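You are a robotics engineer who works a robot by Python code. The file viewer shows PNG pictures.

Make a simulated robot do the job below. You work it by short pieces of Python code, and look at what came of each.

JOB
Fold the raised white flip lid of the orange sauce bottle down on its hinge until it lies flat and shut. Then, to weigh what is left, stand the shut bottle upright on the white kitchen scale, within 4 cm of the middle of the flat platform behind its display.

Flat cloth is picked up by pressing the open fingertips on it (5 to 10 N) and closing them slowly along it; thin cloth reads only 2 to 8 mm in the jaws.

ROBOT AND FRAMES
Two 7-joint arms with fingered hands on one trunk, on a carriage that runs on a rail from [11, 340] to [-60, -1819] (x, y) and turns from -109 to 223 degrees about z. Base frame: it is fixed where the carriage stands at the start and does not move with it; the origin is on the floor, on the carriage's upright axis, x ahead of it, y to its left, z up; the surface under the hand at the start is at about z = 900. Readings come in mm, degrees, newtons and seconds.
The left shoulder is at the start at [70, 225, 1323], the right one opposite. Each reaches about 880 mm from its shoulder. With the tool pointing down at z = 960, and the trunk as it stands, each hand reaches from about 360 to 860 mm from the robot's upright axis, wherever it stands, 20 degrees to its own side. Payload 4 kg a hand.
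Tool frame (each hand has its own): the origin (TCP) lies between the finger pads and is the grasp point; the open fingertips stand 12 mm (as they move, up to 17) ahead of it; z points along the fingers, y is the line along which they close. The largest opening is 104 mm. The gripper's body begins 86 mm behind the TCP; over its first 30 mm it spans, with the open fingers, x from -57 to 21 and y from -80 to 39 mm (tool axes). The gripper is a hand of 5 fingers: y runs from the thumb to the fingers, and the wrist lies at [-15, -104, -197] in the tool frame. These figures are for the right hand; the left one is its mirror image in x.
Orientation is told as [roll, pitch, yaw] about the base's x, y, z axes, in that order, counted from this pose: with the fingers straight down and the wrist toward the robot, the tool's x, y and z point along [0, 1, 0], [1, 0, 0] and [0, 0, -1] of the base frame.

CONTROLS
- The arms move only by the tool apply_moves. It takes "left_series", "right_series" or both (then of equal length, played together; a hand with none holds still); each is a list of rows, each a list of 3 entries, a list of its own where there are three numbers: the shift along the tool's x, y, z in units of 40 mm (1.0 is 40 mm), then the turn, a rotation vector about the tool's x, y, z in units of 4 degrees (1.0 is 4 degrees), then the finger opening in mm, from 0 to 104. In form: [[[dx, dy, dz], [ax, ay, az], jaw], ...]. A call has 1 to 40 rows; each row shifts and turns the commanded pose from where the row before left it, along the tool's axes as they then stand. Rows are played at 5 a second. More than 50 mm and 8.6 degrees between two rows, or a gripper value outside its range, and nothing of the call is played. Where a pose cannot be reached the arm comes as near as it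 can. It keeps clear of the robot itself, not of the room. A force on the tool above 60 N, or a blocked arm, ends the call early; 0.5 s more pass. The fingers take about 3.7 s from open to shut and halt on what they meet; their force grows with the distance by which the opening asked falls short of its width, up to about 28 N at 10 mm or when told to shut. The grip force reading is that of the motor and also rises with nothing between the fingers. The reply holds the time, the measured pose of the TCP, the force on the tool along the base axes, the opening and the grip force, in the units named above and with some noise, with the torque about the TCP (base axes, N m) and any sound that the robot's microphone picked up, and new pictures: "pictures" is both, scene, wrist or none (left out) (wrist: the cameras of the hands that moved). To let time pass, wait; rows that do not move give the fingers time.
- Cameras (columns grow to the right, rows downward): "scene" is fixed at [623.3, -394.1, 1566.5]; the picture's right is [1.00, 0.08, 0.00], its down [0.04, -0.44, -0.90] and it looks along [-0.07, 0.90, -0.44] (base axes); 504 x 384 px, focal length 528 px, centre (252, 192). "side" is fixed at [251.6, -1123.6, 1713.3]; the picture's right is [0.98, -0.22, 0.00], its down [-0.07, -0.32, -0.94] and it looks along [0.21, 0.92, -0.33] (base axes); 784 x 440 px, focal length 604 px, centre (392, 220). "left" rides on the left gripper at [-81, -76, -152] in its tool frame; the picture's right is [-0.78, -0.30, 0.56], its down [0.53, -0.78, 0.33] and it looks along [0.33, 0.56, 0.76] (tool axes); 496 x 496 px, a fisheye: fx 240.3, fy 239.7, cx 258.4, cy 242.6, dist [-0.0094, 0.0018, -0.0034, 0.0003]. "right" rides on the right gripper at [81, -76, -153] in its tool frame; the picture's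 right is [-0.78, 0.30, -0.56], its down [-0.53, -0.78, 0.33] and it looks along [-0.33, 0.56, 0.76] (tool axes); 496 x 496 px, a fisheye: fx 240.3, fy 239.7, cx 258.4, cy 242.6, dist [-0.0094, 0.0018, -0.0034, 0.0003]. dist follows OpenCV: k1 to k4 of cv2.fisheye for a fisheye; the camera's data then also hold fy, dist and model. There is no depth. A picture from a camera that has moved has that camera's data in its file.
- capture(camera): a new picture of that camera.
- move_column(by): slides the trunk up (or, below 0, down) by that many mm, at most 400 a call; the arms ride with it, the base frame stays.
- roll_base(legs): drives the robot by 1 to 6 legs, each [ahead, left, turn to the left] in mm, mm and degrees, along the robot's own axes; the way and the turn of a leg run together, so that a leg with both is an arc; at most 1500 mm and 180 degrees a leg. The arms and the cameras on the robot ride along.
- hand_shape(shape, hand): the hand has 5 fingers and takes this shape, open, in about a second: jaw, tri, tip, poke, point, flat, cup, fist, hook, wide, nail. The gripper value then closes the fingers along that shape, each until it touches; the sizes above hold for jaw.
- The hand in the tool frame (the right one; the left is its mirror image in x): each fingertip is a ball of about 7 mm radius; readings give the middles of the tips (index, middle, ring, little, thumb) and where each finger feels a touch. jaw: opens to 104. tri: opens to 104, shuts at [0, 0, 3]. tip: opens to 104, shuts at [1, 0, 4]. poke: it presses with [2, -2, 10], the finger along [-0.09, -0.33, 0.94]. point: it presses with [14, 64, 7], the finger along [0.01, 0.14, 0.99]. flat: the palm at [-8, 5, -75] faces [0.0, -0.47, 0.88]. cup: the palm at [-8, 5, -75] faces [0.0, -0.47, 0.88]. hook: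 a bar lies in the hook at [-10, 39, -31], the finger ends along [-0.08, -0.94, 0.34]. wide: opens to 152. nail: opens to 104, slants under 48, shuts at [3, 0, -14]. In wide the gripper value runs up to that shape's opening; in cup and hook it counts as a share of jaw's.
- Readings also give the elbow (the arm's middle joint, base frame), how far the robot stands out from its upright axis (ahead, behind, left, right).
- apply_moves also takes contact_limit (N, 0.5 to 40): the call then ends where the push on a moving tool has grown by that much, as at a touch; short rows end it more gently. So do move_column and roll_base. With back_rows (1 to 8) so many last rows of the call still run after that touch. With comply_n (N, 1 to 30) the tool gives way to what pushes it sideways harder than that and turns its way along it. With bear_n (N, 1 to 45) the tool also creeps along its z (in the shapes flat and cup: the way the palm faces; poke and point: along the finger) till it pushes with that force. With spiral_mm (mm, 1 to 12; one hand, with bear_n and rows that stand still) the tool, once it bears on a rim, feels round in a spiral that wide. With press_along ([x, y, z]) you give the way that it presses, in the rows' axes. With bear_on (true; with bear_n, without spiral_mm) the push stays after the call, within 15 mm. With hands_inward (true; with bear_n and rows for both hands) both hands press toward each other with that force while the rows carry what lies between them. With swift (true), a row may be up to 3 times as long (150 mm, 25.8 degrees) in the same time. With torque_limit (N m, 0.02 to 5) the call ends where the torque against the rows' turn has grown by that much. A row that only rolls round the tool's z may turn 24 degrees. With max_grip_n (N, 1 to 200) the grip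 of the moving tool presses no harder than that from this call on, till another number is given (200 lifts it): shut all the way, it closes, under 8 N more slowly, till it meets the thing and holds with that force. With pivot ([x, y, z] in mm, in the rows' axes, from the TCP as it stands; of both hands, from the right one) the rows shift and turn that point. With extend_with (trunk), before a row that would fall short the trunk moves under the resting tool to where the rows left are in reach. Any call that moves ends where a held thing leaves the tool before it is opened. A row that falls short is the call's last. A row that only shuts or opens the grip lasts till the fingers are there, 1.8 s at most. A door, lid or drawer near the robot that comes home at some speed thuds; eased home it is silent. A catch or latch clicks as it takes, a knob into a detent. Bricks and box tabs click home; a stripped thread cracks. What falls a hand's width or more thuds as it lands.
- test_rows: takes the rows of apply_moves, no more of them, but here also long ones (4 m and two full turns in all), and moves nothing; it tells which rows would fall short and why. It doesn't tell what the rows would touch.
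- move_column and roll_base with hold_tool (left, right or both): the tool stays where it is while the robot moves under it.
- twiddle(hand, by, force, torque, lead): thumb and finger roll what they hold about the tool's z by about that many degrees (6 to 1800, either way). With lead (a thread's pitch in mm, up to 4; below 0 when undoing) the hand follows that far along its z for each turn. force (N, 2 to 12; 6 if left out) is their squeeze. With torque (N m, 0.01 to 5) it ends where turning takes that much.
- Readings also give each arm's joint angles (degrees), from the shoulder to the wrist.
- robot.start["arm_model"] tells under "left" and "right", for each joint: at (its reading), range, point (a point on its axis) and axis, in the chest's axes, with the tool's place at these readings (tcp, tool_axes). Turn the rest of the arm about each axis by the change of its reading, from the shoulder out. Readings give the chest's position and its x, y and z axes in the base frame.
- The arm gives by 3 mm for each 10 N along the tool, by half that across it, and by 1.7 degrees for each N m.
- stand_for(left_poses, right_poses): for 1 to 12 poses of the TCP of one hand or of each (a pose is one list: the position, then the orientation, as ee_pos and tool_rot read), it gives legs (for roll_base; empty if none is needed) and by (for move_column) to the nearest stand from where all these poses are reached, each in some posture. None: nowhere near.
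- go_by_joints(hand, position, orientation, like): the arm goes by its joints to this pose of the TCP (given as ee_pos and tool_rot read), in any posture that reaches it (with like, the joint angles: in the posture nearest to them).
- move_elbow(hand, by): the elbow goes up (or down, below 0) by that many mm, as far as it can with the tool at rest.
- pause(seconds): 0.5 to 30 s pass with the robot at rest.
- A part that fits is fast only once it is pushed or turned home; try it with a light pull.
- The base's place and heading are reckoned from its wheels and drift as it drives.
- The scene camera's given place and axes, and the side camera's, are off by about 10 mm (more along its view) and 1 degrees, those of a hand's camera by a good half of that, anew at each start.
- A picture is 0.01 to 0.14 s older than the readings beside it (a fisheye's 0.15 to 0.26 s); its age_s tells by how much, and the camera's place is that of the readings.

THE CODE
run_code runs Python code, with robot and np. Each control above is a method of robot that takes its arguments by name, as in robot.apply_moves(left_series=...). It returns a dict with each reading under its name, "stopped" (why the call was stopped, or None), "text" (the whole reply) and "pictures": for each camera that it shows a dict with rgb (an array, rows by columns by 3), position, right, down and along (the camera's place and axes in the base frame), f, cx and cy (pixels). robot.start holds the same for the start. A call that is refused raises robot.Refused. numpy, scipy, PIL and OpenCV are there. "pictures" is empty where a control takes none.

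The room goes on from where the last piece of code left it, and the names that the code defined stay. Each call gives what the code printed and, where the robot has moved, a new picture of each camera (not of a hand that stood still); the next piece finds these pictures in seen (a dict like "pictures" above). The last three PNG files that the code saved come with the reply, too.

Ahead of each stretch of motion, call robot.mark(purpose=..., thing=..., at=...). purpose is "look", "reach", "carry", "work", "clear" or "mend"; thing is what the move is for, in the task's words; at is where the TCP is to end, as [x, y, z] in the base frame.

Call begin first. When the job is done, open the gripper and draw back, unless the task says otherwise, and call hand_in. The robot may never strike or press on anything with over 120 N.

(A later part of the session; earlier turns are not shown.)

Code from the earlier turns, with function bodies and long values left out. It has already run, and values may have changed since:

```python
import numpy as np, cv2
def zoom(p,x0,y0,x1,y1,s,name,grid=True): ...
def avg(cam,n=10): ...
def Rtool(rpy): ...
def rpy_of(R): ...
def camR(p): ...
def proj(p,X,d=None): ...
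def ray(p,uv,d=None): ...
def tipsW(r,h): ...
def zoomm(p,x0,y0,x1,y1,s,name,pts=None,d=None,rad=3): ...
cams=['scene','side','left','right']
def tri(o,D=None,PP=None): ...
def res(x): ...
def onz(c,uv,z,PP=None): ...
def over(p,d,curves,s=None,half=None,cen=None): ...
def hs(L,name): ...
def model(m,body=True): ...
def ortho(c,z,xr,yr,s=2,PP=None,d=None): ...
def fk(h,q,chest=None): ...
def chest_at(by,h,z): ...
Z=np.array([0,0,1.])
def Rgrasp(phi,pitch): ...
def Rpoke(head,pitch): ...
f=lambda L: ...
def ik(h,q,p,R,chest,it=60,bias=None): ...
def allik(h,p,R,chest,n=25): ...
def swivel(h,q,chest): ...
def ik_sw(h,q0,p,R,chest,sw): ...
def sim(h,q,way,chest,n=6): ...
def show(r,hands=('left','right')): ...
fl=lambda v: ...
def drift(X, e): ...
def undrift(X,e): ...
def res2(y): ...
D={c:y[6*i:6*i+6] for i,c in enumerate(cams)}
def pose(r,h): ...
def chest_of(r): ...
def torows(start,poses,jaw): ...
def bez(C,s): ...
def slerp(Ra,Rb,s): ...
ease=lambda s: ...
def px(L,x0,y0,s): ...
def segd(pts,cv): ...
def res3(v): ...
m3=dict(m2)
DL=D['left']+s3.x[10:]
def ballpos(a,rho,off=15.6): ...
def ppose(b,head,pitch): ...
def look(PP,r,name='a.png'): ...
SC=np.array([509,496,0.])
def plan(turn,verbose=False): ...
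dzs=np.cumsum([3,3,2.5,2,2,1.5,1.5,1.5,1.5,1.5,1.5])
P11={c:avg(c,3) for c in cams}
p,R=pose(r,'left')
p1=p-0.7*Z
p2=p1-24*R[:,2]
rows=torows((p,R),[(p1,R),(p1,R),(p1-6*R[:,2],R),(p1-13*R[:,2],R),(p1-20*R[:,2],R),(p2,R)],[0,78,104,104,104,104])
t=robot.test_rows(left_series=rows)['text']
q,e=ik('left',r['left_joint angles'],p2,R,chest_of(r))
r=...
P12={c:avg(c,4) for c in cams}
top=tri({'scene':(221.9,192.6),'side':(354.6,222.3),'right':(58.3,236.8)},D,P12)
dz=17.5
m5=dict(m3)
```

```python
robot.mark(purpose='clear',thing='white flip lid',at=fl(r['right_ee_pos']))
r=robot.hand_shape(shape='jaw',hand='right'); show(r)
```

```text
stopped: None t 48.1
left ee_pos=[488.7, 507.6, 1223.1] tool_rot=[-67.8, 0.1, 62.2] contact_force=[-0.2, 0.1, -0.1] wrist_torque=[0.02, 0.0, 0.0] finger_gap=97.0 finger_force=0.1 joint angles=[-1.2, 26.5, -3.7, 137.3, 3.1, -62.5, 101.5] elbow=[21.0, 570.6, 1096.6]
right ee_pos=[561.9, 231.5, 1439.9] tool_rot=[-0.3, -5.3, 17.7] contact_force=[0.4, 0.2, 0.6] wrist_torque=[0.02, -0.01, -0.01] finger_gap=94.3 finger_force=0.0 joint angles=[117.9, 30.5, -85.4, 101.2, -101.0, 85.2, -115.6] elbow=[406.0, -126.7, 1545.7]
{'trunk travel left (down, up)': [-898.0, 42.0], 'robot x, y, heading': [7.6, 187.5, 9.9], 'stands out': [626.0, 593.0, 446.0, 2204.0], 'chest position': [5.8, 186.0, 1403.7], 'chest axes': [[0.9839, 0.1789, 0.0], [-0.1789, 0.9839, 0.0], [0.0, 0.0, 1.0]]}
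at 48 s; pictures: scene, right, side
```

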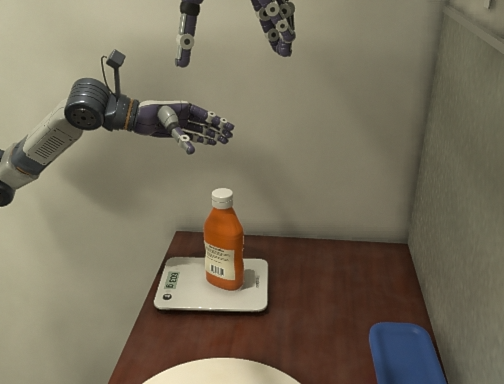

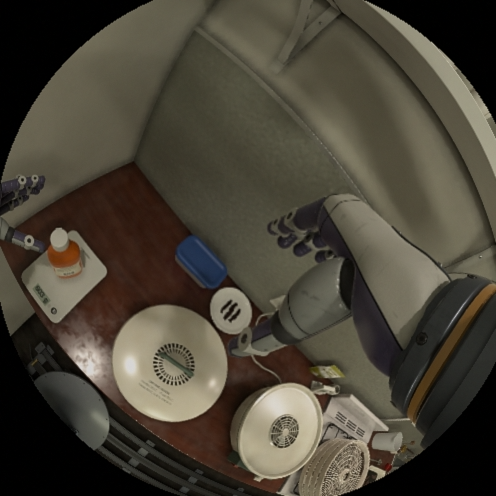

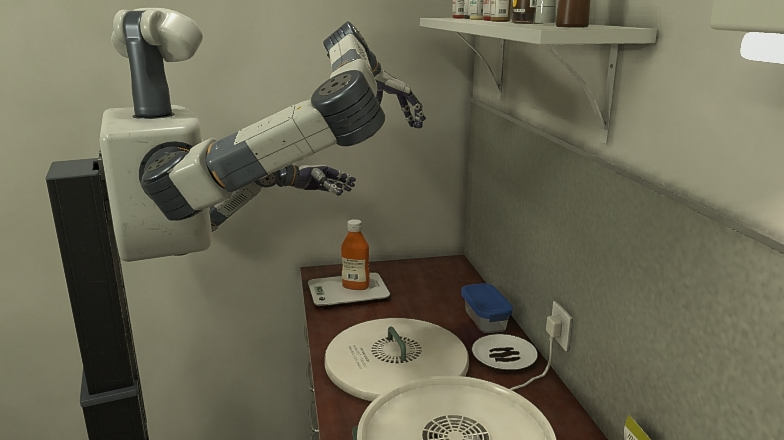

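Request:
hand_in()

```text
Handed in.
```

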